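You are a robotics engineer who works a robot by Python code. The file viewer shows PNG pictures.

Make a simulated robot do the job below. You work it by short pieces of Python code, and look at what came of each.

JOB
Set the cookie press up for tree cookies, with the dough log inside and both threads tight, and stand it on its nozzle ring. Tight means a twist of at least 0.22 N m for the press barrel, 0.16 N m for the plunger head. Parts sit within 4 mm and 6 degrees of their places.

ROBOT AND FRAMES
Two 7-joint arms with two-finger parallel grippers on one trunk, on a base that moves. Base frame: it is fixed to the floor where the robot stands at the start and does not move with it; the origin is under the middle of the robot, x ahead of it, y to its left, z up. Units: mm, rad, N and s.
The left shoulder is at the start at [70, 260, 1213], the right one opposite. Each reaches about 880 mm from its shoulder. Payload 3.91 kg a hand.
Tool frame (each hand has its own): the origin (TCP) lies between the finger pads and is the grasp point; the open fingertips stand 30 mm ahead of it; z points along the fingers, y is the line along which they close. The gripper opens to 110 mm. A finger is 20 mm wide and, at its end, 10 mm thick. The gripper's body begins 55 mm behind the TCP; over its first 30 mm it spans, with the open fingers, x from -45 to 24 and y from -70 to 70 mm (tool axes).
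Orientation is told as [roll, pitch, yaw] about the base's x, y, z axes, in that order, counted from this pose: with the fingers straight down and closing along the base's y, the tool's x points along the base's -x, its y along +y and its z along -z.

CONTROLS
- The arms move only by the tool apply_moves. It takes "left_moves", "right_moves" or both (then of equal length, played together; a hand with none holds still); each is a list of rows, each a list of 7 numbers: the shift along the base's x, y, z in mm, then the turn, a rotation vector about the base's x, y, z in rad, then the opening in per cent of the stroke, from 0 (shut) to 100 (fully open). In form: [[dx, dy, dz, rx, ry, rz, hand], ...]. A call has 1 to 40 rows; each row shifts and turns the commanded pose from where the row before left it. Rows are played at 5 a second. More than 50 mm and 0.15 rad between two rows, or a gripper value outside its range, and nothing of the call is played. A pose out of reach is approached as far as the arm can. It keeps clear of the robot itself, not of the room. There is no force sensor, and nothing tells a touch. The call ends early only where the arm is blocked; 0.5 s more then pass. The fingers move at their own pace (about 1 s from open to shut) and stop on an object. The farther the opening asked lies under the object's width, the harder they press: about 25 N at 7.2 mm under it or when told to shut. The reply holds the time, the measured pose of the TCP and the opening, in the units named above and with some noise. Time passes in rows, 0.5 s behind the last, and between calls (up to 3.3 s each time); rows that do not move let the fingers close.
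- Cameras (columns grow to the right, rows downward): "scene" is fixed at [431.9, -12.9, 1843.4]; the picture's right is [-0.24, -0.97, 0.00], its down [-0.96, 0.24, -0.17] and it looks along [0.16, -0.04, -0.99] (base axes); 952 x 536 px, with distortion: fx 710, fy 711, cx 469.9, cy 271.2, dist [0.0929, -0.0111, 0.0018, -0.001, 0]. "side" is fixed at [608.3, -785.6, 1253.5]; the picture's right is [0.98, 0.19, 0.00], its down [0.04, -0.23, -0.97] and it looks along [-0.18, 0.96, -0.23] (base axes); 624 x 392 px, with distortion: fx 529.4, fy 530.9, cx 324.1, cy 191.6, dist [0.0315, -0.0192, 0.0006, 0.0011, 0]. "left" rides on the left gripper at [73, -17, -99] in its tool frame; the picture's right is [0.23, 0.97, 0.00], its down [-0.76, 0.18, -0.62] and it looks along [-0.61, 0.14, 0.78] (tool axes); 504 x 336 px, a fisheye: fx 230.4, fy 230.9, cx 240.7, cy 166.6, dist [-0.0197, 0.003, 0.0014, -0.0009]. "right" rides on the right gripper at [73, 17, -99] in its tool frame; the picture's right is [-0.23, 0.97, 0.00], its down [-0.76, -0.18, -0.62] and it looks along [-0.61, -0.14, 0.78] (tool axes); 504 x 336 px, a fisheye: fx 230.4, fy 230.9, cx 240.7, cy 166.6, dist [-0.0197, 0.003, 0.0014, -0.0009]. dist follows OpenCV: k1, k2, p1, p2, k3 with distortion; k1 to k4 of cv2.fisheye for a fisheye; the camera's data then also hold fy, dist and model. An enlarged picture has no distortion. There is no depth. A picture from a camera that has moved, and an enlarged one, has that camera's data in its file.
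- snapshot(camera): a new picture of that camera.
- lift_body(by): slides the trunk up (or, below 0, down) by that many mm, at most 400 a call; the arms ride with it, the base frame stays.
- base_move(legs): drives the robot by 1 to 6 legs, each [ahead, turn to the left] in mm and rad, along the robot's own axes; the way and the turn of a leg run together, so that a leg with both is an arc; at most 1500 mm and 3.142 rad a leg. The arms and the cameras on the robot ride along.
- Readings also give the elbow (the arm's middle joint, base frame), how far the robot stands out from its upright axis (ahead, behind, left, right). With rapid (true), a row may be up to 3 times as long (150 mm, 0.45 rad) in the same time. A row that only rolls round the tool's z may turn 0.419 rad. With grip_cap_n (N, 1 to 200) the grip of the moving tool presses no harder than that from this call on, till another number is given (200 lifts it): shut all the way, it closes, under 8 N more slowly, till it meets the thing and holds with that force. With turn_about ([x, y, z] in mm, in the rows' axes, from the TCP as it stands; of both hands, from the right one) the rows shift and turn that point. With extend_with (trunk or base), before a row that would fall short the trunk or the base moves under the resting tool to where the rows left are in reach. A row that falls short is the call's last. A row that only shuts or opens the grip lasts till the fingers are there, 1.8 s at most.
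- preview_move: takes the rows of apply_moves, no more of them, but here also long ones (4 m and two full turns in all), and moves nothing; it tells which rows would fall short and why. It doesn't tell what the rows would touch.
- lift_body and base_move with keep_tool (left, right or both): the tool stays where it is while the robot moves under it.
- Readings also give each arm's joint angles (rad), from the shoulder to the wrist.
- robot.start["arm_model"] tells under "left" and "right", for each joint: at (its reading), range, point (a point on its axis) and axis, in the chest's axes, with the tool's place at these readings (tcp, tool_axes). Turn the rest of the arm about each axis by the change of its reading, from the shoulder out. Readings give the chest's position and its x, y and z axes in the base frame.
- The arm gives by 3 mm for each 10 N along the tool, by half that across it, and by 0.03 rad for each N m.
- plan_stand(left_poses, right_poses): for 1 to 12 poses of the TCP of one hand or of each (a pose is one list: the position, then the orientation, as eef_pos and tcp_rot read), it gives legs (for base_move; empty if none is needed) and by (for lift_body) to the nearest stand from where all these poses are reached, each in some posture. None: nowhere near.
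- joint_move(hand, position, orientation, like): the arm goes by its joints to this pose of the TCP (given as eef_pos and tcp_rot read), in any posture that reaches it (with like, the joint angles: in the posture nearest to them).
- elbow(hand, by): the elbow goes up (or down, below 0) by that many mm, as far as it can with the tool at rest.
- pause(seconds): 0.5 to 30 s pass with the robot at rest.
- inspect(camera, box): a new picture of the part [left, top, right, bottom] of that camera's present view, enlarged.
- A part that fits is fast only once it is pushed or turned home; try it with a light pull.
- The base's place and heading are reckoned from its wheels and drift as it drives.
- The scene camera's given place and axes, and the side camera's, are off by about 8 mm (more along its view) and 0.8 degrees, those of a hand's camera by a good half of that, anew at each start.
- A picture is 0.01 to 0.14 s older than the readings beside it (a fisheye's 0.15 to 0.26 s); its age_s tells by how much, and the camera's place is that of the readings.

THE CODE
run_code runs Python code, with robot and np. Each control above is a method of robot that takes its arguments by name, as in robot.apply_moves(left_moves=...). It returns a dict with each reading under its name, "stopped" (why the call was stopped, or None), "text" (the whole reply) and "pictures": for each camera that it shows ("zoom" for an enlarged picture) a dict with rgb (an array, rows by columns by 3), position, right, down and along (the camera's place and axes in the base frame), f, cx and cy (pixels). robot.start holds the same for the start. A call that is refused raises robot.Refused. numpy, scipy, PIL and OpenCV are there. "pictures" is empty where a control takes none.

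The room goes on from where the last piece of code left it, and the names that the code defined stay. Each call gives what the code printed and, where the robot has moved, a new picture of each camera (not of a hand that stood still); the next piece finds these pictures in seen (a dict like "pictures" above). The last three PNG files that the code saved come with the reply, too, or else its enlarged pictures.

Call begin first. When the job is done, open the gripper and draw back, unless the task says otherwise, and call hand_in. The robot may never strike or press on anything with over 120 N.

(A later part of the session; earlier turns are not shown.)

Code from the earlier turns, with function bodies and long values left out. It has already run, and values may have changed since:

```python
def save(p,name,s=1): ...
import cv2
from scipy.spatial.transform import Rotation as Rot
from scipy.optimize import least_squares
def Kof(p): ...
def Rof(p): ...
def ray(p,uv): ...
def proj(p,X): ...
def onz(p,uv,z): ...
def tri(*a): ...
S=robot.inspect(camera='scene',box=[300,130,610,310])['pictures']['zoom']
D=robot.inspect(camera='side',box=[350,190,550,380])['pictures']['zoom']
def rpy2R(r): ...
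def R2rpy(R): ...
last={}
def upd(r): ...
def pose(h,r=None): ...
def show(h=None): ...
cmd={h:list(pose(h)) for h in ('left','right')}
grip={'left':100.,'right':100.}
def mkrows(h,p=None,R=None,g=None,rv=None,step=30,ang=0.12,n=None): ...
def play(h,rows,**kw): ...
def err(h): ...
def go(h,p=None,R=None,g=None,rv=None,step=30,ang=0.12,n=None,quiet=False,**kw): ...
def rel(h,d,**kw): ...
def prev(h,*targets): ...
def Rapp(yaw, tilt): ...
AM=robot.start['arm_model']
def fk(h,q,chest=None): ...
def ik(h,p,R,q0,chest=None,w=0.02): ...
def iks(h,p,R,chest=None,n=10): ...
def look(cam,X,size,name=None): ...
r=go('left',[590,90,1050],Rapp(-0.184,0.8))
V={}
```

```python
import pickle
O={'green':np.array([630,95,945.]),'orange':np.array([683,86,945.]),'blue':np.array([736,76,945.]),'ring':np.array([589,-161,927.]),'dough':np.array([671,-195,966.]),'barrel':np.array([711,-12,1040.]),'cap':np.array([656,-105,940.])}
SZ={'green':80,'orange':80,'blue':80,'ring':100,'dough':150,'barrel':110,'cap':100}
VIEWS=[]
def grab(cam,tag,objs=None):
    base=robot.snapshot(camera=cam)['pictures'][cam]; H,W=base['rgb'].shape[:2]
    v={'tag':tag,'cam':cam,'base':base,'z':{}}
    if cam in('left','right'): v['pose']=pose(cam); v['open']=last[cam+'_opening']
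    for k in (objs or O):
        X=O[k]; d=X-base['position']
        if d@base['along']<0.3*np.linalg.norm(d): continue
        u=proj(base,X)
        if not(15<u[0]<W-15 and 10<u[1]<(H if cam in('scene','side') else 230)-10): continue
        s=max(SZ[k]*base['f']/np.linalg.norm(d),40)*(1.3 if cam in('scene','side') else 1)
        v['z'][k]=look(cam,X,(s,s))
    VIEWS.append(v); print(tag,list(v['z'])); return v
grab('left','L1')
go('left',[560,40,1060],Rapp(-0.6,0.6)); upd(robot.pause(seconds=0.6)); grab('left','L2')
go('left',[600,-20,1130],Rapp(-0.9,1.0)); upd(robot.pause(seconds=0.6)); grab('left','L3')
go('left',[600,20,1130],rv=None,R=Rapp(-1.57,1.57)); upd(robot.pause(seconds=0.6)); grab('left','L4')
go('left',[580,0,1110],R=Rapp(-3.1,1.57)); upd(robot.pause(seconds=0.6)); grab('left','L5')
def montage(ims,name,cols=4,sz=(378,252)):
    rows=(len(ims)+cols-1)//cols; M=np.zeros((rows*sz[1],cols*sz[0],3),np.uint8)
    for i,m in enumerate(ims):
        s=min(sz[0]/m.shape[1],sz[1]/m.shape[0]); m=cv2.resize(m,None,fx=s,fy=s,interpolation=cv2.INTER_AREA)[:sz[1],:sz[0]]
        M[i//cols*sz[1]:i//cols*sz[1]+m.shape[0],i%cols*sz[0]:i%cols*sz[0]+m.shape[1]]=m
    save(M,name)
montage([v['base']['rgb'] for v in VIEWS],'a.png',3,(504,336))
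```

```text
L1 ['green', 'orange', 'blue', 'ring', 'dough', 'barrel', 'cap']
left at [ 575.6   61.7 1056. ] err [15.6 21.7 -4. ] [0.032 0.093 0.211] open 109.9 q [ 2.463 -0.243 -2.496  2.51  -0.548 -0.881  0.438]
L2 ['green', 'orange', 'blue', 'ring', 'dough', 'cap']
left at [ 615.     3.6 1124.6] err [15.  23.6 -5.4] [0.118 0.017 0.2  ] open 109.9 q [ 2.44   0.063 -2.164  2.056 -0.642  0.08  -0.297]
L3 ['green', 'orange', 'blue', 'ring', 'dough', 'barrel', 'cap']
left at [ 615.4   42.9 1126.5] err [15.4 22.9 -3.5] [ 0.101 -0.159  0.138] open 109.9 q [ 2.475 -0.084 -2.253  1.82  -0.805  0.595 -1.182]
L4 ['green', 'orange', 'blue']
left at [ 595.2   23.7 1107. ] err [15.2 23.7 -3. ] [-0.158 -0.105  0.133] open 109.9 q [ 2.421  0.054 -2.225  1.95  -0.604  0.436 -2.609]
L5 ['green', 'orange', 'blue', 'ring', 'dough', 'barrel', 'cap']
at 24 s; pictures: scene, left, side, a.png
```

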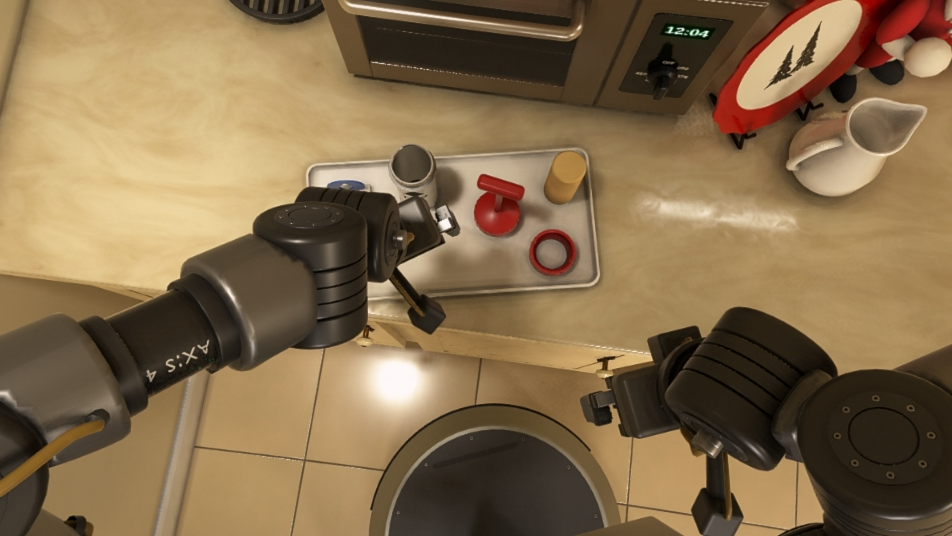

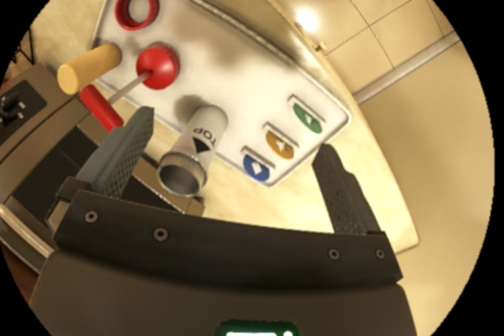

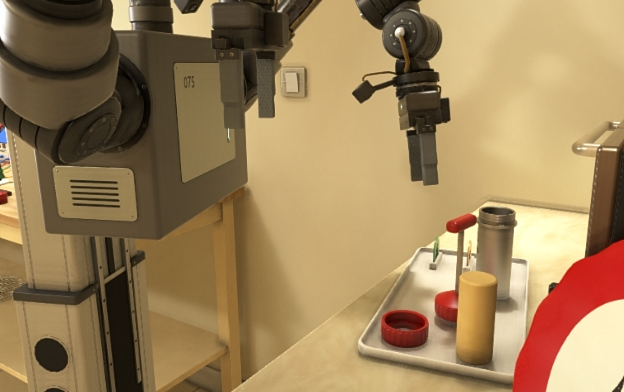

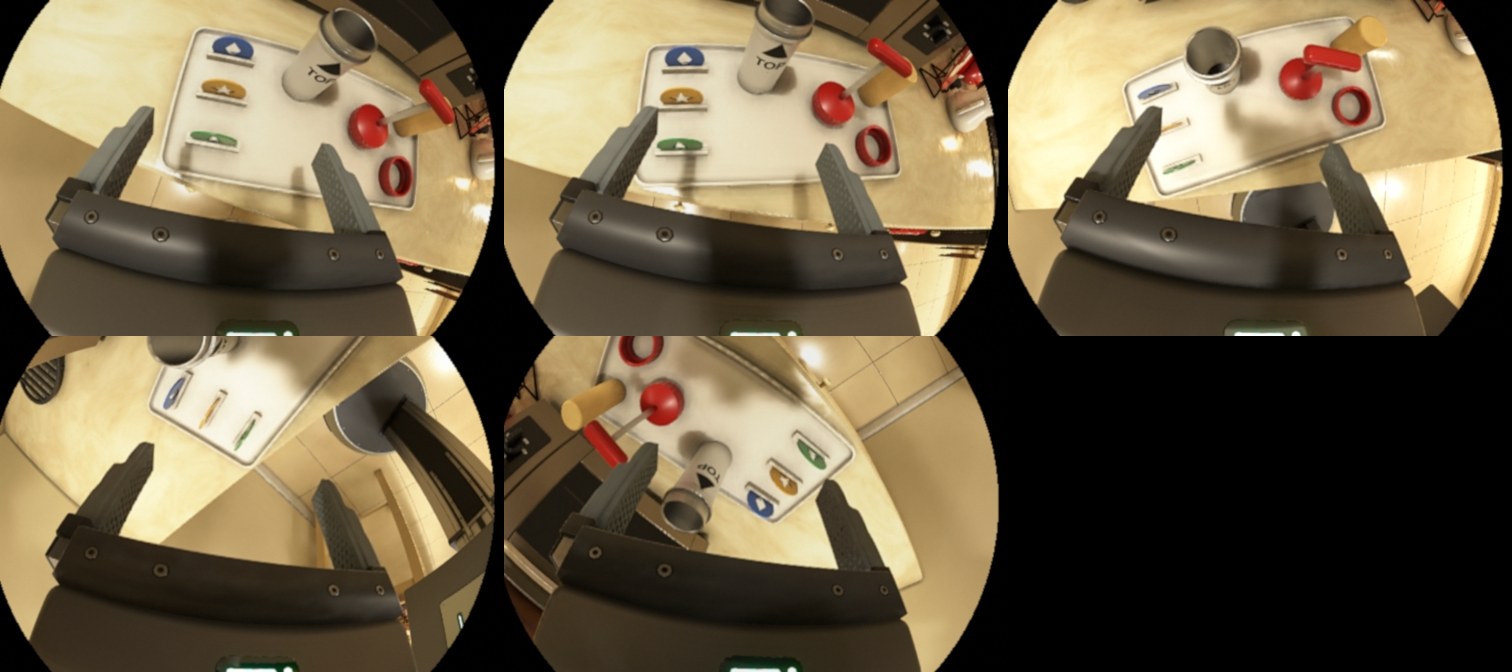

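```python
def play(h,rows,tolp=8,tolr=0.06,**kw):
    for i in range(0,len(rows),40):
        rr=rows[i:i+40]
        r=upd(robot.apply_moves(**{h+'_moves':rr},**kw))
        for w in rr:
            cmd[h][0]=cmd[h][0]+np.array(w[:3]); cmd[h][1]=Rot.from_rotvec(w[3:6]).as_matrix()@cmd[h][1]
        grip[h]=rr[-1][6]
        e=err(h)
        if r.get('stopped') or 'short' in r['text'] or np.linalg.norm(e[0])>tolp or np.linalg.norm(e[1])>tolr:
            print(e,r['text']); cmd[h]=list(pose(h)); raise RuntimeError('stopped/short')
    return r
cmd={h:list(pose(h)) for h in ('left','right')}
go('left',[560,260,1170],Rapp(-1.6,1.5))
go('left',[560,280,1170],Rapp(-0.3,1.4))
go('right',[540,-150,1130],rpy2R([0,0,0])); upd(robot.pause(seconds=0.6)); grab('right','R1')
go('right',[580,-60,1120],rpy2R([0,0,0.3])); upd(robot.pause(seconds=0.6)); grab('right','R2')
go('right',[590,-110,1130],rpy2R([0,0,-1.4])); upd(robot.pause(seconds=0.6)); grab('right','R3')
go('right',[580,-110,1100],Rapp(0.6,1.0)); upd(robot.pause(seconds=0.6)); grab('right','R4')
montage([v['base']['rgb'] for v in VIEWS[5:]],'a.png',2,(504,336))
```

```text
left at [ 560.4  258.7 1169.3] err [ 0.4 -1.3 -0.7] [ 0.004  0.001 -0.001] open 109.9 q [ 2.522  0.648 -2.147  2.108 -1.164  0.667 -1.77 ]
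left at [ 562.7  279.2 1169.2] err [ 2.7 -0.8 -0.8] [ 0.003 -0.002  0.005] open 109.9 q [ 2.539  0.74  -2.094  2.224 -1.213  0.492 -0.431]
right at [ 541.  -150.  1131.1] err [1.  0.  1.1] [ 0.002  0.002 -0.001] open 110.0 q [ 2.264  0.417 -1.822  2.168 -1.234  0.543 -2.946]
R1 ['green', 'orange', 'blue', 'ring', 'dough', 'barrel', 'cap']
right at [ 579.5  -58.2 1120.4] err [-0.5  1.8  0.4] [-0.    -0.006 -0.013] open 110.0 q [ 2.632 -0.124 -2.557  1.953 -0.234  0.677 -3.007]
R2 ['green', 'orange', 'blue', 'ring', 'dough', 'barrel', 'cap']
right at [ 591.1 -109.  1130.2] err [1.1 1.  0.2] [ 0.001  0.002 -0.001] open 110.0 q [ 2.403  0.206 -2.154  1.944 -0.92   0.627 -1.607]
R3 ['ring', 'dough', 'cap']
right at [ 581.1 -110.1 1099.3] err [ 1.1 -0.1 -0.7] [ 0.002  0.003 -0.001] open 110.0 q [ 2.323  0.428 -2.072  2.402 -0.829 -0.201 -0.25 ]
R4 ['green', 'orange', 'ring', 'dough', 'cap']
at 41 s; pictures: scene, right, left, side, a.png
```

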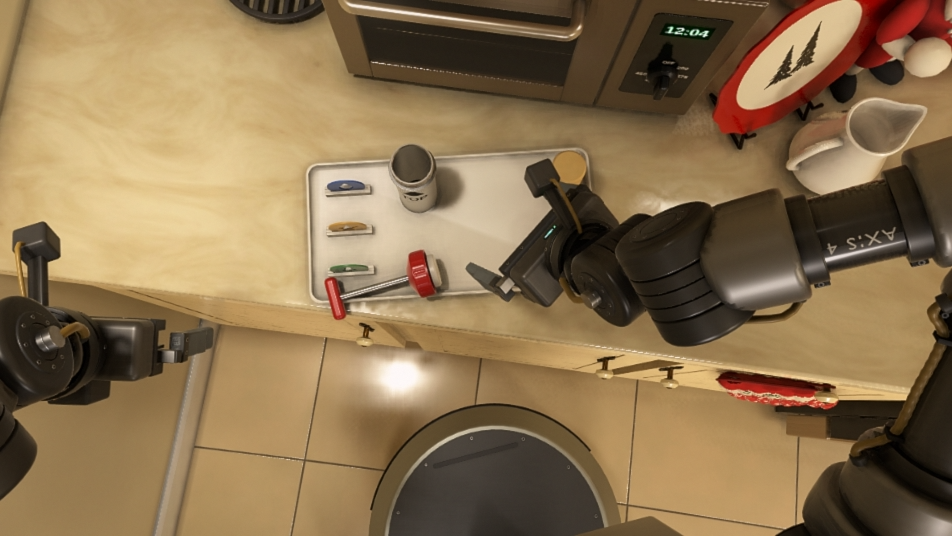

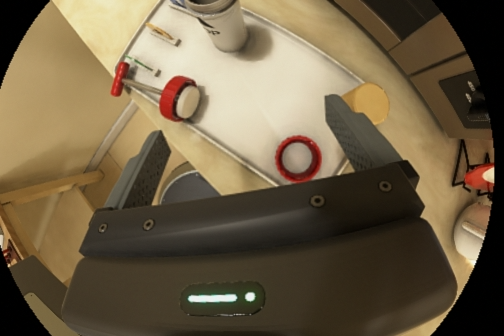

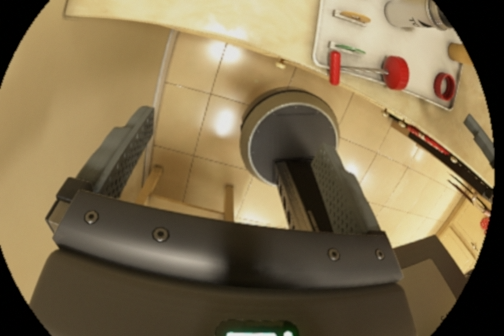

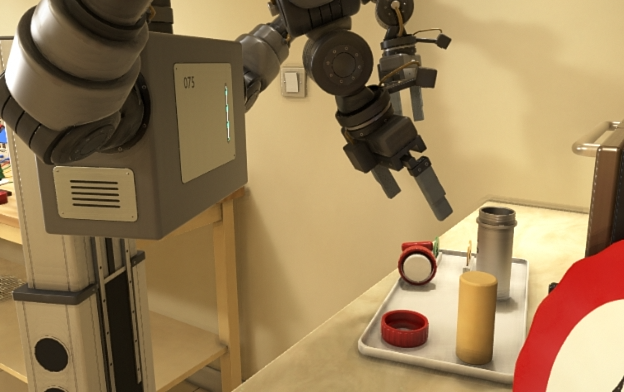

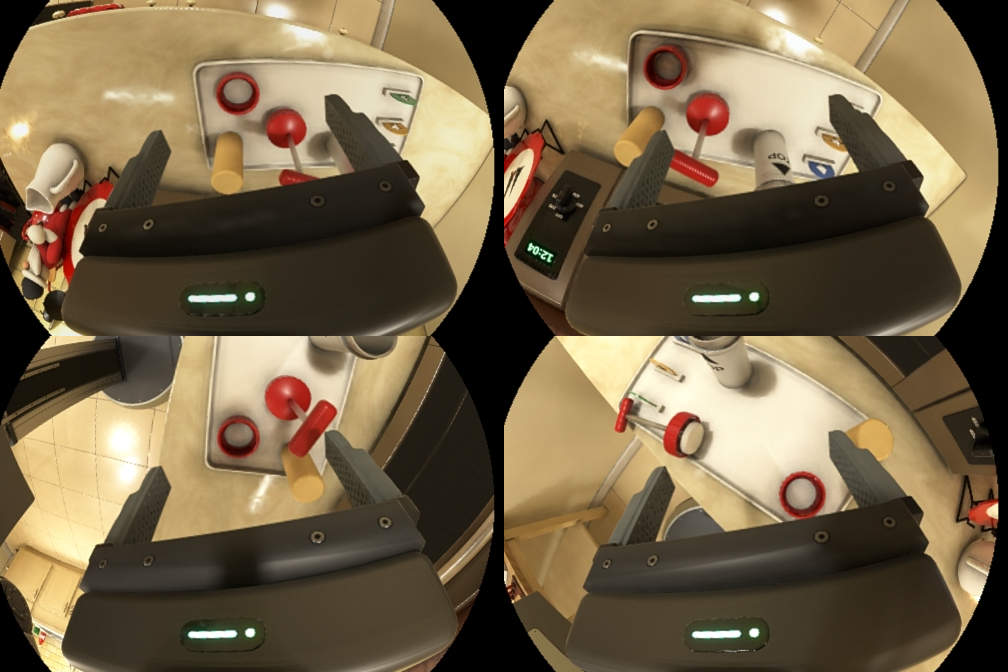

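```python
z=robot.inspect(camera='scene',box=[300,230,460,330])['pictures']['zoom']; save(z,'a.png'); PS=z
z=robot.inspect(camera='side',box=[370,225,480,300])['pictures']['zoom']; save(z,'b.png'); PD=z
z=robot.inspect(camera='right',box=[100,30,210,140])['pictures']['zoom']; save(z,'c.png'); PR=z
```

```text
at 41 s; pictures: a.png, b.png, c.png
```

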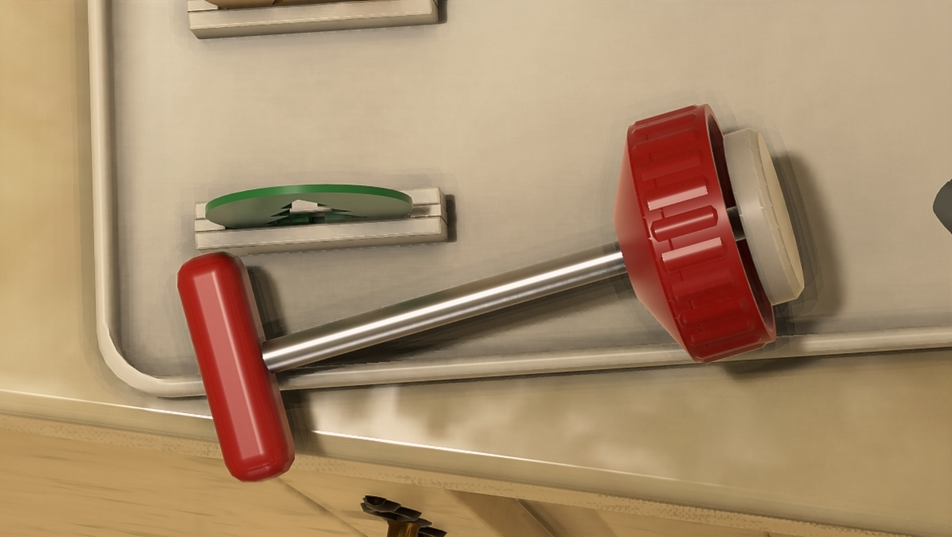

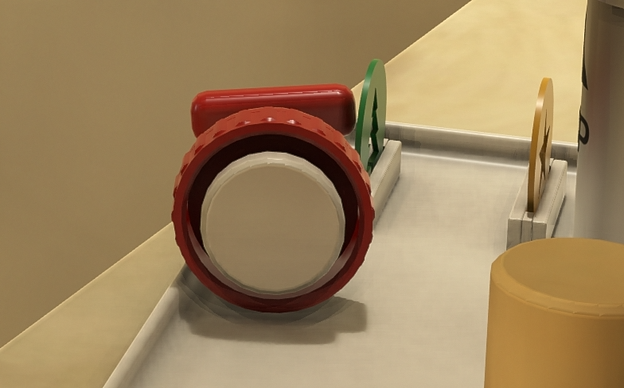

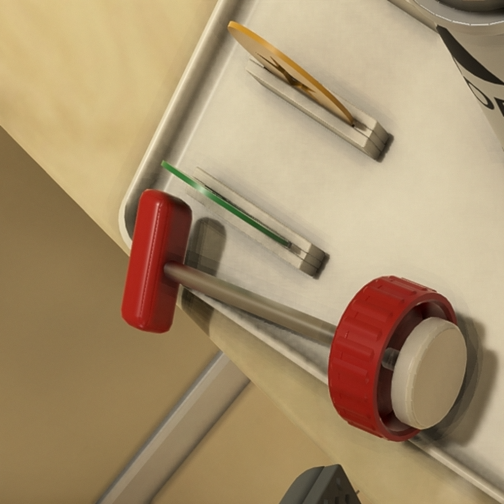

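```python
def hsvmask(rgb,k):
    f=cv2.GaussianBlur(rgb,(0,0),0.8); h,s,v=[c.astype(float) for c in cv2.split(cv2.cvtColor(f,cv2.COLOR_RGB2HSV))]
    r,g,b=[f[...,i].astype(float) for i in range(3)]
    if k in('ring','cap'): m=(g<0.56*r)&(r>25)
    elif k=='green': m=(g>r*1.04)&(g>b*1.1)
    elif k=='blue': m=(b>r*1.02)&(b>g*1.02)
    elif k in('orange','dough'): m=(b<0.53*r)&(g>0.55*r)&(g<0.85*r)&(r>50)
    return m.astype(np.uint8)
def blob(z,k):
    m=hsvmask(z['rgb'],k); m=cv2.morphologyEx(m,cv2.MORPH_OPEN,np.ones((3,3),np.uint8))
    n,lab,st,cen=cv2.connectedComponentsWithStats(m)
    if n<2: return None
    u=proj(z,O[k]); sc=[st[i,4]/(1+(np.linalg.norm(cen[i]-u)/60)**4) for i in range(1,n)]
    i=1+int(np.argmax(sc)); c=cv2.findContours((lab==i).astype(np.uint8),cv2.RETR_EXTERNAL,cv2.CHAIN_APPROX_NONE)[0][0]
    return cv2.convexHull(c).reshape(-1,2).astype(float)
# fixed cameras: use the earlier enlarged pictures
VIEWS=[v for v in VIEWS if v['cam'] in('left','right')]
def crop(z,X,s):
    u=proj(z,X); x0=int(max(0,u[0]-s)); y0=int(max(0,u[1]-s)); w=dict(z); w['rgb']=z['rgb'][y0:int(u[1]+s),x0:int(u[0]+s)]; w['cx']=z['cx']-x0; w['cy']=z['cy']-y0; return w
VIEWS.append({'tag':'S','cam':'scene','z':{k:crop(S,O[k],130) for k in O}})
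VIEWS.append({'tag':'D','cam':'side','z':{k:crop(D,O[k],120) for k in O}})
ims=[]
for v in VIEWS:
    v['h']={}
    for k in ('green','orange','blue','ring','dough'):
        if k in v['z']:
            hh=blob(v['z'][k],k); im=v['z'][k]['rgb'].copy()
            if hh is not None: v['h'][k]=hh; cv2.polylines(im,[hh.astype(np.int32)],True,(255,0,255),2)
            cv2.putText(im,v['tag']+k,(5,im.shape[0]//10),0,im.shape[0]/350,(0,0,255),2); ims.append(im)
montage(ims[:25],'a.png',7,(220,220)); montage(ims[25:],'b.png',7,(220,220))
```

```text
at 41 s; pictures: a.png, b.png
```

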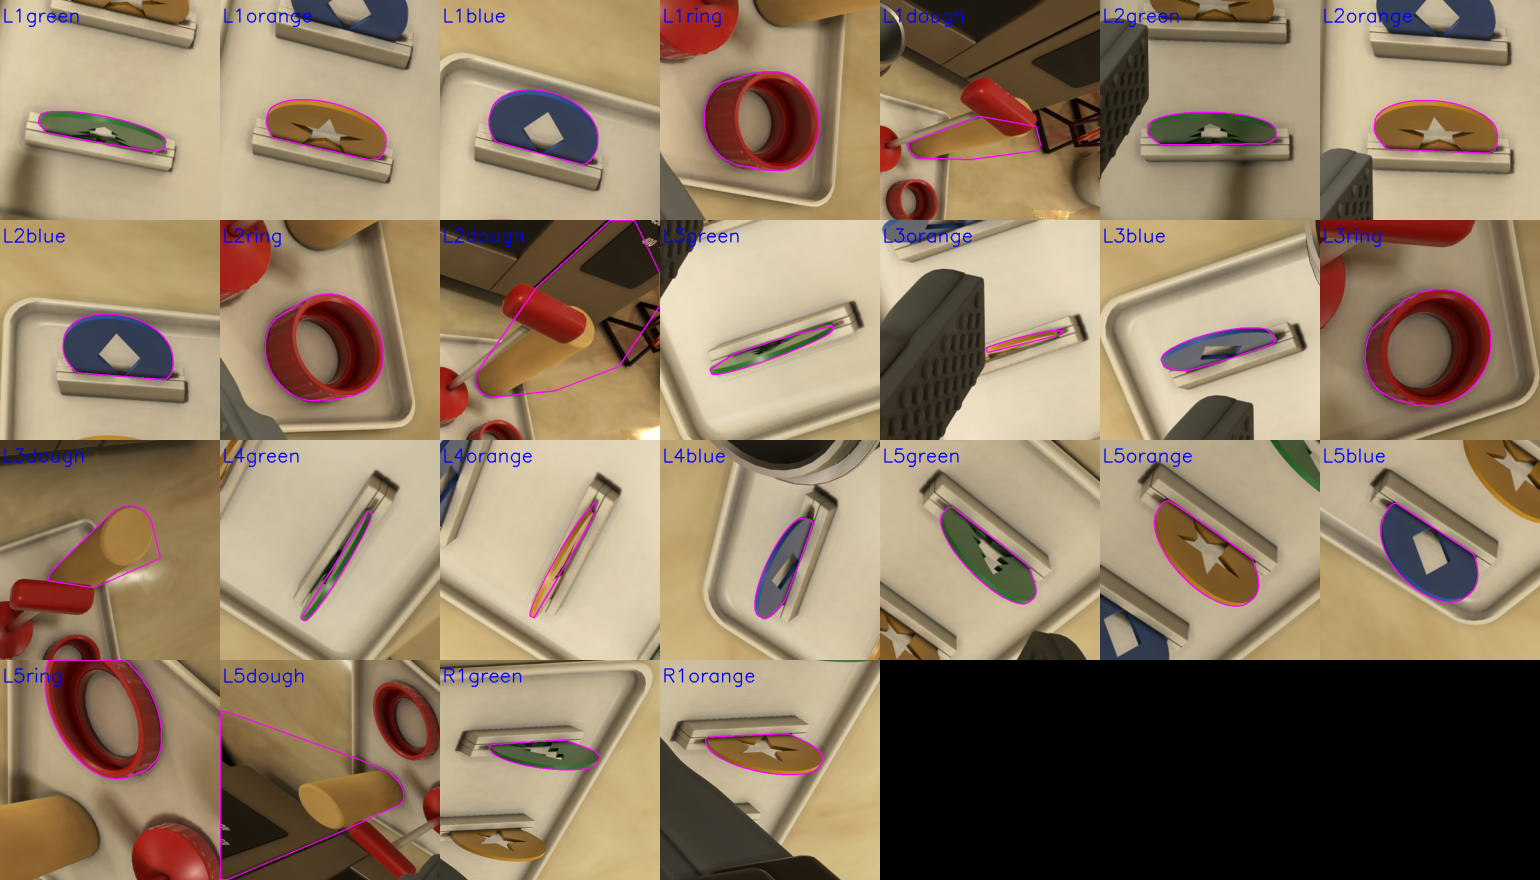

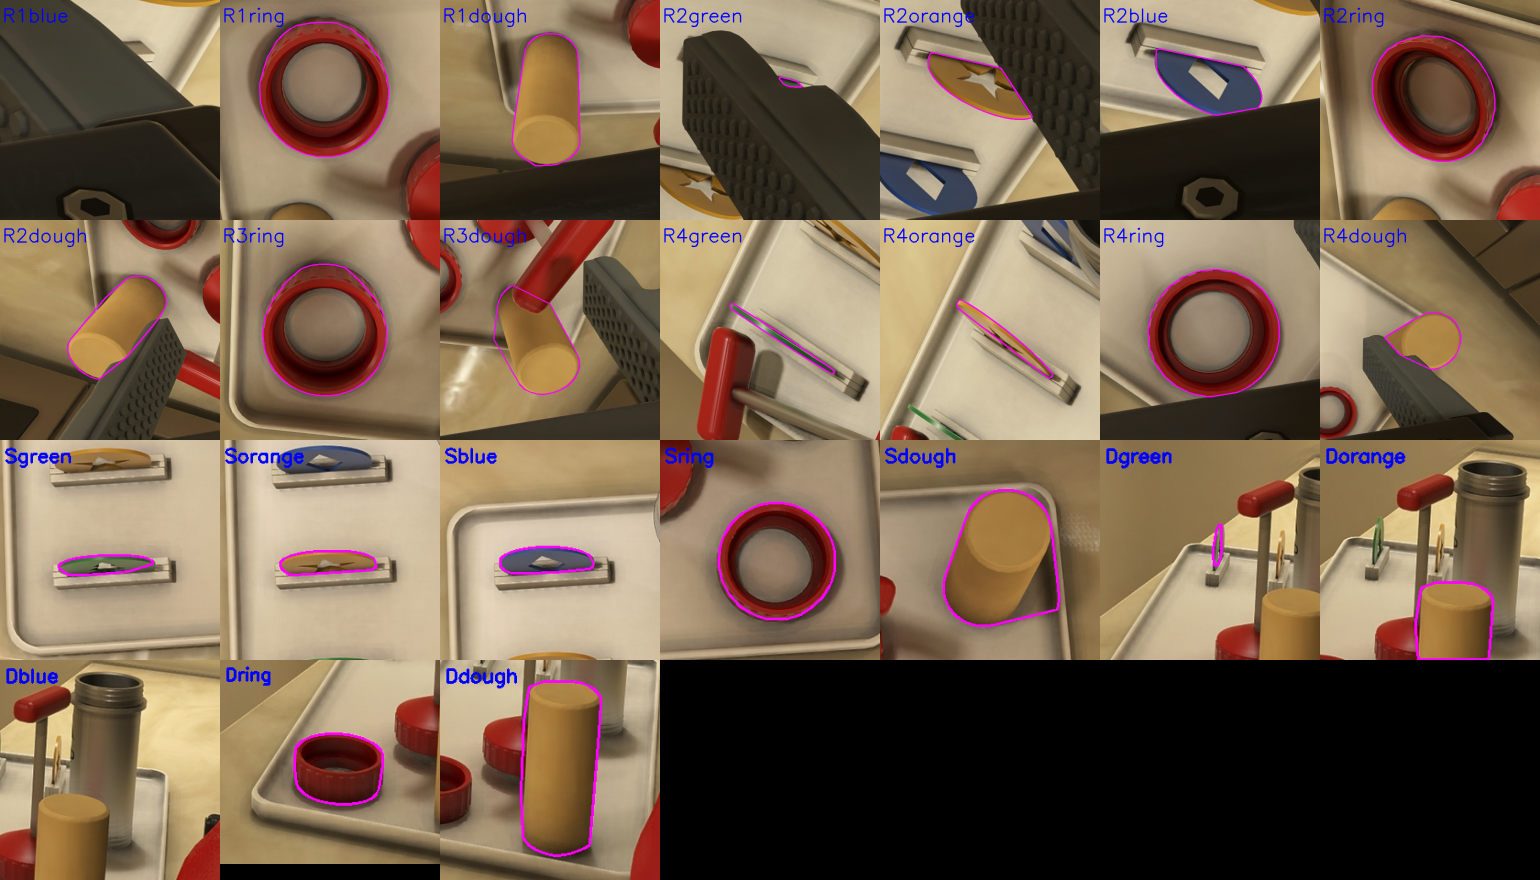

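```python
CAL={c:np.zeros(6) for c in('left','right','scene','side')}
def cor(p,cam=None,c=None,dv=None):
    cam=cam or p['cam']; c=CAL[cam] if c is None else c
    B=Rof(p['base']) if 'base' in p else Rof(p)
    Q=B@Rot.from_rotvec(c[3:]*1e-3).as_matrix()@B.T
    w=dict(p); w['position']=p['position']+B@c[:3]+(0 if dv is None else dv)
    for k in('right','down','along'): w[k]=Q@p[k]
    return w
def pp(p,X):
    c=(X-p['position'])@Rof(p); return np.c_[p['f']*c[:,0]/c[:,2]+p['cx'],p['f']*c[:,1]/c[:,2]+p['cy']],c[:,2].mean()
TH=np.linspace(0,2*np.pi,120,endpoint=False); CS=np.c_[np.cos(TH),np.sin(TH)]
DI=np.c_[np.cos(TH[::3]),np.sin(TH[::3])]
def circ(c,r,n=(0,0,1.)):
    n=np.array(n,float); n/=np.linalg.norm(n); a=np.cross(n,[0,0,1.]) if abs(n[2])<0.9 else np.cross(n,[0,1.,0]); a/=np.linalg.norm(a); b=np.cross(n,a)
    return np.array(c)+r*(CS[:,:1]*a+CS[:,1:]*b)
good={'L1':'green orange blue ring','L2':'green orange blue ring','L3':'green blue ring','L4':'green orange blue','L5':'green orange blue','R1':'green orange ring dough','R2':'blue ring dough','R3':'ring','R4':'green orange ring','S':'green orange blue ring dough','D':'green ring dough'}
names=['left','right','scene','side']
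x0=np.r_[np.zeros(24), 630,95,945,683,86,945,736,76,945, -0.184,23.5,2.5, 589,-161,915,29.5,24, 671,-195,20,98, np.zeros(27)]
def models(x):
    n=np.array([np.cos(x[33]),np.sin(x[33]),0]); M={}
    for i,k in enumerate(('green','orange','blue')):
        c=x[24+3*i:27+3*i]; M[k]=np.r_[circ(c+n*x[35]/2,x[34],n),circ(c-n*x[35]/2,x[34],n)]
    c=x[36:39]; M['ring']=np.r_[circ(c,x[39]-0.7),circ(c+[0,0,3],x[39]),circ(c+[0,0,x[40]-3],x[39]),circ(c+[0,0,x[40]],x[39]-0.7)]
    c=np.r_[x[41:43],x[38]]; M['dough']=np.r_[circ(c,x[43]-2),circ(c+[0,0,2],x[43]),circ(c+[0,0,x[44]-2],x[43]),circ(c+[0,0,x[44]],x[43]-2)]
    return M
use={}
def res(x,det=False):
    M=models(x); out=[]
    for vi,v in enumerate(VIEWS):
        ci=names.index(v['cam']); dv=x[45+3*vi:48+3*vi] if ci<2 else None
        for k in good[v['tag']].split():
            p=cor(v['z'][k],v['cam'],x[6*ci:6*ci+6],dv); u,d=pp(p,M[k]); s=u@DI.T
            key=(vi,k)
            if key not in use: use[key]=(M[k][s.argmax(0),2]>x[26]-4) if k in('green','orange','blue') else np.ones(len(DI),bool)
            e=((v['h'][k]@DI.T).max(0)+0.3-s.max(0))[use[key]]*d/p['f']
            if det: print(v['tag'],k,len(e),np.round(np.median(np.abs(e)),2),end=' | ')
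            out.append(e/0.8)
    pri=np.r_[np.tile([3,3,3,6,6,6],2),np.tile([6,6,9,10,10,10],2)]
    return np.r_[np.concatenate(out),x[:24]/pri*0.5,x[45:]/0.5]
s=least_squares(res,x0,loss='soft_l1',f_scale=2); use={}
s=least_squares(res,s.x,loss='cauchy',f_scale=1.0); xb=s.x; res(xb,True); print()
for i,c in enumerate(names): CAL[c]=xb[6*i:6*i+6]; print(c,CAL[c])
print('discs',xb[24:36]); print('ring',xb[36:41]); print('dough',xb[41:45]); print(xb[45:].reshape(-1,3))
sd_=np.sqrt(np.diag(np.linalg.inv(s.jac.T@s.jac))); print(sd_[:45])
```

```text
L1 green 32 0.08 | L1 orange 28 0.11 | L1 blue 26 0.07 | L1 ring 40 0.14 | L2 green 31 0.08 | L2 orange 27 0.06 | L2 blue 25 0.14 | L2 ring 40 0.19 | L3 green 26 0.12 | L3 blue 26 0.13 | L3 ring 40 0.27 | L4 green 22 0.09 | L4 orange 23 0.11 | L4 blue 24 0.07 | L5 green 25 0.15 | L5 orange 25 0.11 | L5 blue 24 0.08 | R1 green 22 0.11 | R1 orange 22 0.12 | R1 ring 40 0.2 | R1 dough 40 0.14 | R2 blue 23 0.19 | R2 ring 40 0.22 | R2 dough 40 0.23 | R3 ring 40 0.12 | R4 green 20 0.14 | R4 orange 21 0.13 | R4 ring 40 0.15 | S green 29 0.27 | S orange 28 0.1 | S blue 27 0.19 | S ring 40 0.25 | S dough 40 0.21 | D green 20 0.12 | D ring 40 0.18 | D dough 40 0.29 | 
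left [-0.416 -2.544  1.838  0.395  6.353 -4.078]
right [ -0.582   6.312  -0.88  -10.448  -1.841  -0.835]
scene [ 2.971 -1.242  0.55   1.807 -1.172  1.583]
side [-4.469 -1.302 -2.012 -0.582 -6.224  8.287]
discs [625.895  96.396 943.195 679.699  86.458 943.426 733.506  76.565 943.483  -0.181  24.102   1.877]
ring [ 584.555 -164.142  919.211   29.667   21.965]
dough [ 666.681 -197.568   20.965   99.953]
[[-0.108 -1.639 -0.066]
 [-0.066  0.181  0.271]
 [ 0.003 -0.191 -0.289]
 [ 0.1   -0.02   0.003]
 [ 0.032 -0.085  0.008]
 [ 0.689 -0.143  0.035]
 [-0.203  0.942  0.133]
 [-0.112  2.853  0.064]
 [ 2.833  2.477 -0.187]]
[0.987 0.835 1.276 2.577 2.812 3.153 1.148 1.166 1.449 3.003 2.457 2.902 4.408 4.921 4.161 5.302 4.643 3.253 3.271 2.141 4.111 2.368 3.446 3.62  0.621 0.559 1.102 0.705 0.497 1.098 0.851 0.499 1.076
 0.005 0.156 0.186 0.737 0.847 1.242 0.164 0.359 0.692 1.113 0.176 0.65 ]
at 41 s; pictures: none, as the robot has not moved
```

```python
def res2(x):
    r=res(x); n=len(r)-51
    e=r[:n]; r[:n]=np.sign(e)*np.sqrt(np.log1p(e**2))*0.6
    return r
s=least_squares(res2,xb); xb=s.x; res(xb,True); print()
for i,c in enumerate(names): CAL[c]=xb[6*i:6*i+6]; print(c,CAL[c])
print('discs',xb[24:36]); print('ring',xb[36:41]); print('dough',xb[41:45]); print(xb[45:].reshape(-1,3))
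def draw(z,curves,name=None,cal=True,sc=1,col=(0,255,255)):
    p=cor(z) if cal else z; im=z['rgb'].copy()
    if sc!=1: im=cv2.resize(im,None,fx=sc,fy=sc,interpolation=cv2.INTER_CUBIC)
    for X in curves:
        u=(np.atleast_2d(proj(p,X))+0.5)*sc-0.5
        for w in u: cv2.circle(im,(int(round(w[0]*8)),int(round(w[1]*8))),6,col,-1,cv2.LINE_AA,3)
    if name: save(im,name)
    return im
def fingers(h,op=None,ps=None):
    p,R=ps or pose(h); op=last[h+'_opening'] if op is None else op; C=[]
    t=np.linspace(0,1,12)[:,None]
    for sg in(-1,1):
        y=sg*op/2
        for a,b in(((-10,y,30),(10,y,30)),((10,y,30),(10,y,-20)),((-10,y,30),(-10,y,-20)),((10,y,30),(10,y+sg*10,30))):
            C.append(p+(np.array(a)*(1-t)+np.array(b)*t)@R.T)
    return C
ims=[]
for h in('left','right'):
    p,R=pose(h)
    for sg in(-1,1): ims.append(draw(look(h,p+R@[0,sg*55,15],80),fingers(h)))
montage(ims,'a.png',2,(504,504))
```

```text
L1 green 32 0.11 | L1 orange 28 0.13 | L1 blue 26 0.12 | L1 ring 40 0.15 | L2 green 31 0.1 | L2 orange 27 0.07 | L2 blue 25 0.21 | L2 ring 40 0.16 | L3 green 26 0.12 | L3 blue 26 0.15 | L3 ring 40 0.3 | L4 green 22 0.08 | L4 orange 23 0.11 | L4 blue 24 0.08 | L5 green 25 0.28 | L5 orange 25 0.14 | L5 blue 24 0.06 | R1 green 22 0.18 | R1 orange 22 0.13 | R1 ring 40 0.35 | R1 dough 40 0.15 | R2 blue 23 0.49 | R2 ring 40 0.17 | R2 dough 40 0.25 | R3 ring 40 0.21 | R4 green 20 0.12 | R4 orange 21 0.1 | R4 ring 40 0.24 | S green 29 0.27 | S orange 28 0.1 | S blue 27 0.24 | S ring 40 0.28 | S dough 40 0.2 | D green 20 0.1 | D ring 40 0.19 | D dough 40 0.26 | 
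left [ 0.202 -1.809  0.467  0.912  4.492 -0.929]
right [ -1.947   4.829  -2.613 -11.472  -1.616   3.254]
scene [ 3.149  1.083 -6.31   3.038 -0.736  5.6  ]
side [-9.113  0.627 -7.61   1.696 -2.84   8.383]
discs [625.654  97.139 942.318 679.891  86.935 942.554 734.303  76.765 942.454  -0.185  24.325   1.866]
ring [ 583.111 -165.54   917.697   29.879   22.163]
dough [ 665.69  -199.526   21.167  100.55 ]
[[-0.206 -0.662 -0.115]
 [-0.292  0.572  0.06 ]
 [-0.077 -0.27  -0.157]
 [ 0.272  0.14   0.177]
 [-0.399 -0.356 -0.338]
 [ 0.428 -0.706  0.25 ]
 [ 0.085  0.936  0.175]
 [-0.443  0.181 -0.011]
 [ 0.651  0.178 -0.045]]
at 41 s; pictures: a.png
```

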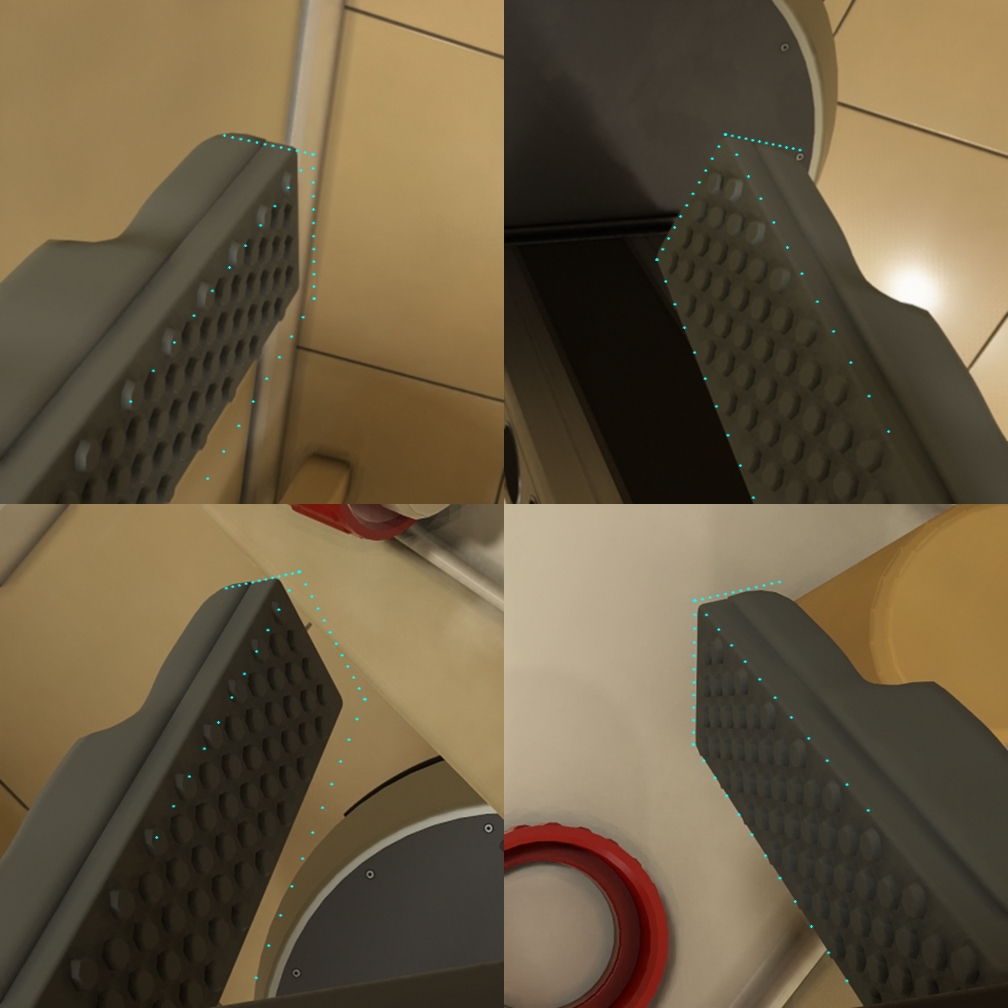

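```python
FC=[]
px={('left',-1):[(297,149),(298,288)],('left',1):[(221,138),(154,259)],('right',-1):[(278,74),(343,199)],('right',1):[(195,101),(192,239)]}
for h in('left','right'):
    p,R=pose(h)
    for sg in(-1,1):
        z=look(h,p+R@[0,sg*55,15],80)
        # tool pose as implied by the picture's own camera data
        FC.append((h,sg,z,p,R,last[h+'_opening']))
    print(R.T@(z['position']-p))
def res3(x):
    r=res2(x[:-3]); o=[]
    for h,sg,z,p,R,op in FC:
        ci=names.index(h); c=cor(z,h,x[6*ci:6*ci+6])
        X=np.array([p+R@[s_*x[-3],sg*(op/2+x[-2]),x[-1]] for s_ in(1,-1)]); u,d=pp(c,X)
        o+=list(((u-px[h,sg])*d/c['f']).ravel()/0.2)
    return np.r_[r,o,(x[-3:]-[10,0.5,30])/[0.5,1,0.4]]
s=least_squares(res3,np.r_[xb,10,0.5,30]); xc=s.x; xb=xc[:-3]; print(xc[-3:],s.fun[-19:]*0.2)
for i,c in enumerate(names): CAL[c]=xb[6*i:6*i+6]; print(c,CAL[c])
print('discs',xb[24:36]); print('ring',xb[36:41]); print('dough',xb[41:45]); print(xb[45:].reshape(-1,3))
for z,c in((S,'scene'),(D,'side'),(PS,'scene'),(PD,'side'),(PR,'right')): z['cam']=c
print('barrel top',tri((cor(S),(346,99)),(cor(D),(409,43))))
print('handle was',tri((cor(S),(612,168)),(cor(D),(336,66))))
print('lying: piston face',tri((cor(PD),(273,226)),(cor(PR),(436,374)),(cor(PS),(778,214))))
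print('lying: handle',tri((cor(PD),(273,112)),(cor(PR),(155,261)),(cor(PS),(236,367))))
montage([v['z']['barrel']['rgb'] for v in VIEWS if 'barrel' in v['z']],'a.png',4,(400,400))
```

```text
[ 73.65  -17.322 -97.916]
[  73.591   16.429 -100.736]
[ 9.675  1.289 29.967] [-0.136  0.069 -0.003  0.166  0.071 -0.073  0.129 -0.093  0.094  0.025  0.103 -0.228 -0.078 -0.055  0.041  0.179 -0.13   0.158 -0.017]
left [ 1.637 -1.199  0.106  2.333  1.454 -5.783]
right [ -0.288   3.91   -1.916 -13.763  -3.866  -0.098]
scene [ 4.18   2.188 -4.488  4.574 -1.933  2.573]
side [-6.111 -0.307 -5.542 -0.075 -6.008  7.73 ]
discs [625.272  96.93  941.905 679.707  86.975 941.977 734.205  77.012 942.191  -0.183  24.406   1.855]
ring [ 583.765 -165.362  918.092   29.793   22.068]
dough [ 666.174 -198.868   21.117  100.285]
[[-0.403 -0.376 -0.148]
 [-0.207  0.67  -0.13 ]
 [ 0.098 -0.378 -0.501]
 [ 0.042 -0.012 -0.04 ]
 [-0.406 -0.597 -0.431]
 [ 0.491 -0.769  0.778]
 [ 0.285  0.547  0.392]
 [-0.451  0.268 -0.038]
 [ 0.566  0.658  0.113]]
barrel top (array([ 707.111,  -14.601, 1047.108]), [np.float64(0.1), np.float64(0.1)])
handle was (array([ 651.6 , -107.88, 1055.14]), [np.float64(0.1), np.float64(0.1)])
lying: piston face (array([595.653, -11.924, 949.828]), [np.float64(0.8), np.float64(0.3), np.float64(1.1)])
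lying: handle (array([593.164, 122.629, 938.516]), [np.float64(0.9), np.float64(0.5), np.float64(0.7)])
at 41 s; pictures: a.png
```

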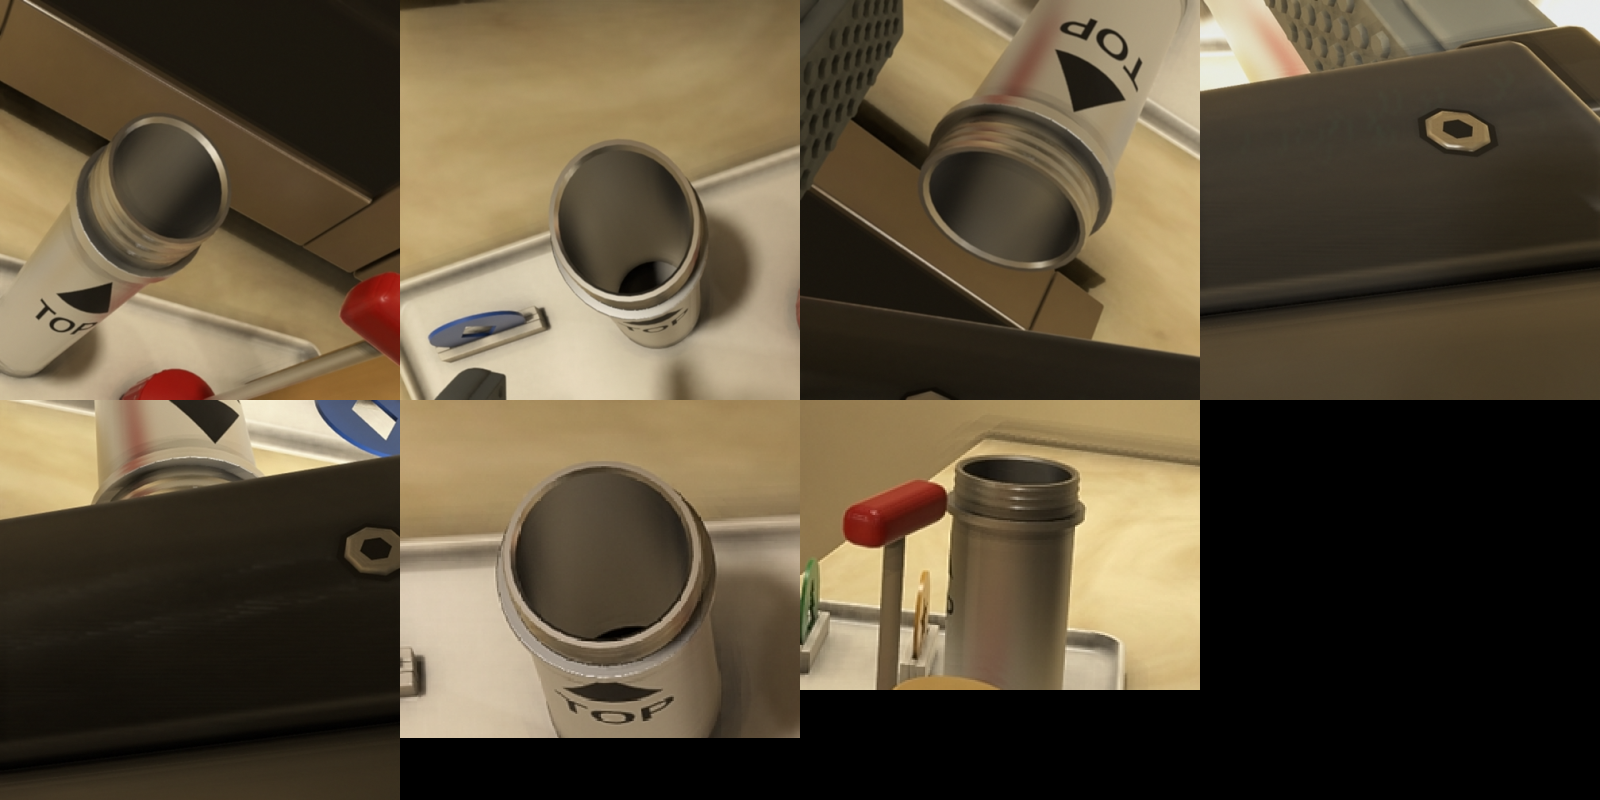

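```python
off={'left':[],'right':[]}
for v in VIEWS:
    if 'pose' in v: p,R=v['pose']; off[v['cam']].append(R.T@(v['base']['position']-p))
for h in off: print(h,np.array(off[h]))
OFF={'left':np.array([73,-17,-99.]),'right':np.array([73,17,-99.])}
FC=[(h,sg,z,z['position']-R@OFF[h],R,op) for h,sg,z,p,R,op in FC]
s=least_squares(res3,xc); xc=s.x; xb=xc[:-3]; print(xc[-3:],s.fun[-19:]*0.2)
for i,c in enumerate(names): CAL[c]=xb[6*i:6*i+6]; print(c,CAL[c])
print('discs',xb[24:36]); print('ring',xb[36:41]); print('dough',xb[41:45]); print(xb[45:].reshape(-1,3))
B,_=tri((cor(S),(346,99)),(cor(D),(409,43))); ZT=xb[38]; print(B,ZT)
def barrel_curves(B):
    return [circ(B,24.5)[::2],circ(B,22)[::2],circ(B-[0,0,15],28)[::2],circ(B-[0,0,18],28)[::2],circ([B[0],B[1],ZT],24.5)[::2]]
for v in VIEWS:
    for z in v['z'].values(): z['cam']=v['cam']
montage([draw(VIEWS[i]['z']['barrel'],barrel_curves(B),sc=(1 if i<9 else 2)) for i in(0,2,4,9,10)]+[draw(D,barrel_curves(B),sc=2)[:500,600:1100]],'a.png',3,(504,504))
```

```text
left [[  73.076  -17.743  -97.739]
 [  73.95   -16.778  -98.267]
 [  72.859  -17.524 -100.662]
 [  72.936  -17.874  -99.228]
 [  70.575  -17.006  -99.959]]
right [[  73.718   18.218  -97.146]
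 [  73.822   16.454  -98.52 ]
 [  71.447   17.583  -97.729]
 [  73.591   16.429 -100.736]]
[ 9.639  1.038 29.753] [-0.049  0.092  0.085  0.145 -0.012 -0.129  0.025 -0.226 -0.04   0.062 -0.014 -0.135 -0.008 -0.093  0.098  0.181 -0.145  0.108 -0.123]
left [ 1.141 -3.098  0.68  -3.016  3.297 -5.605]
right [ -1.252   4.822  -2.763 -12.276  -2.134   0.469]
scene [ 3.807 -0.029 -5.102  2.142 -1.193  2.038]
side [-6.767  0.719 -7.717  1.587 -5.886  6.58 ]
discs [625.242  96.724 942.71  679.421  86.776 942.844 733.704  76.845 942.69   -0.182  24.26    1.885]
ring [ 583.682 -165.638  917.909   29.847   22.076]
dough [ 666.267 -199.292   21.148  100.582]
[[-0.685 -0.536 -0.122]
 [-0.506  0.769  0.101]
 [-0.046 -0.299  0.007]
 [ 0.111  0.022  0.105]
 [-0.205 -0.52  -0.312]
 [ 0.617 -0.88   0.309]
 [ 0.187  0.826  0.124]
 [-0.257  0.236 -0.06 ]
 [ 0.797  0.395 -0.156]]
[ 707.15   -14.799 1047.627] 917.9086713810408
at 41 s; pictures: a.png
```

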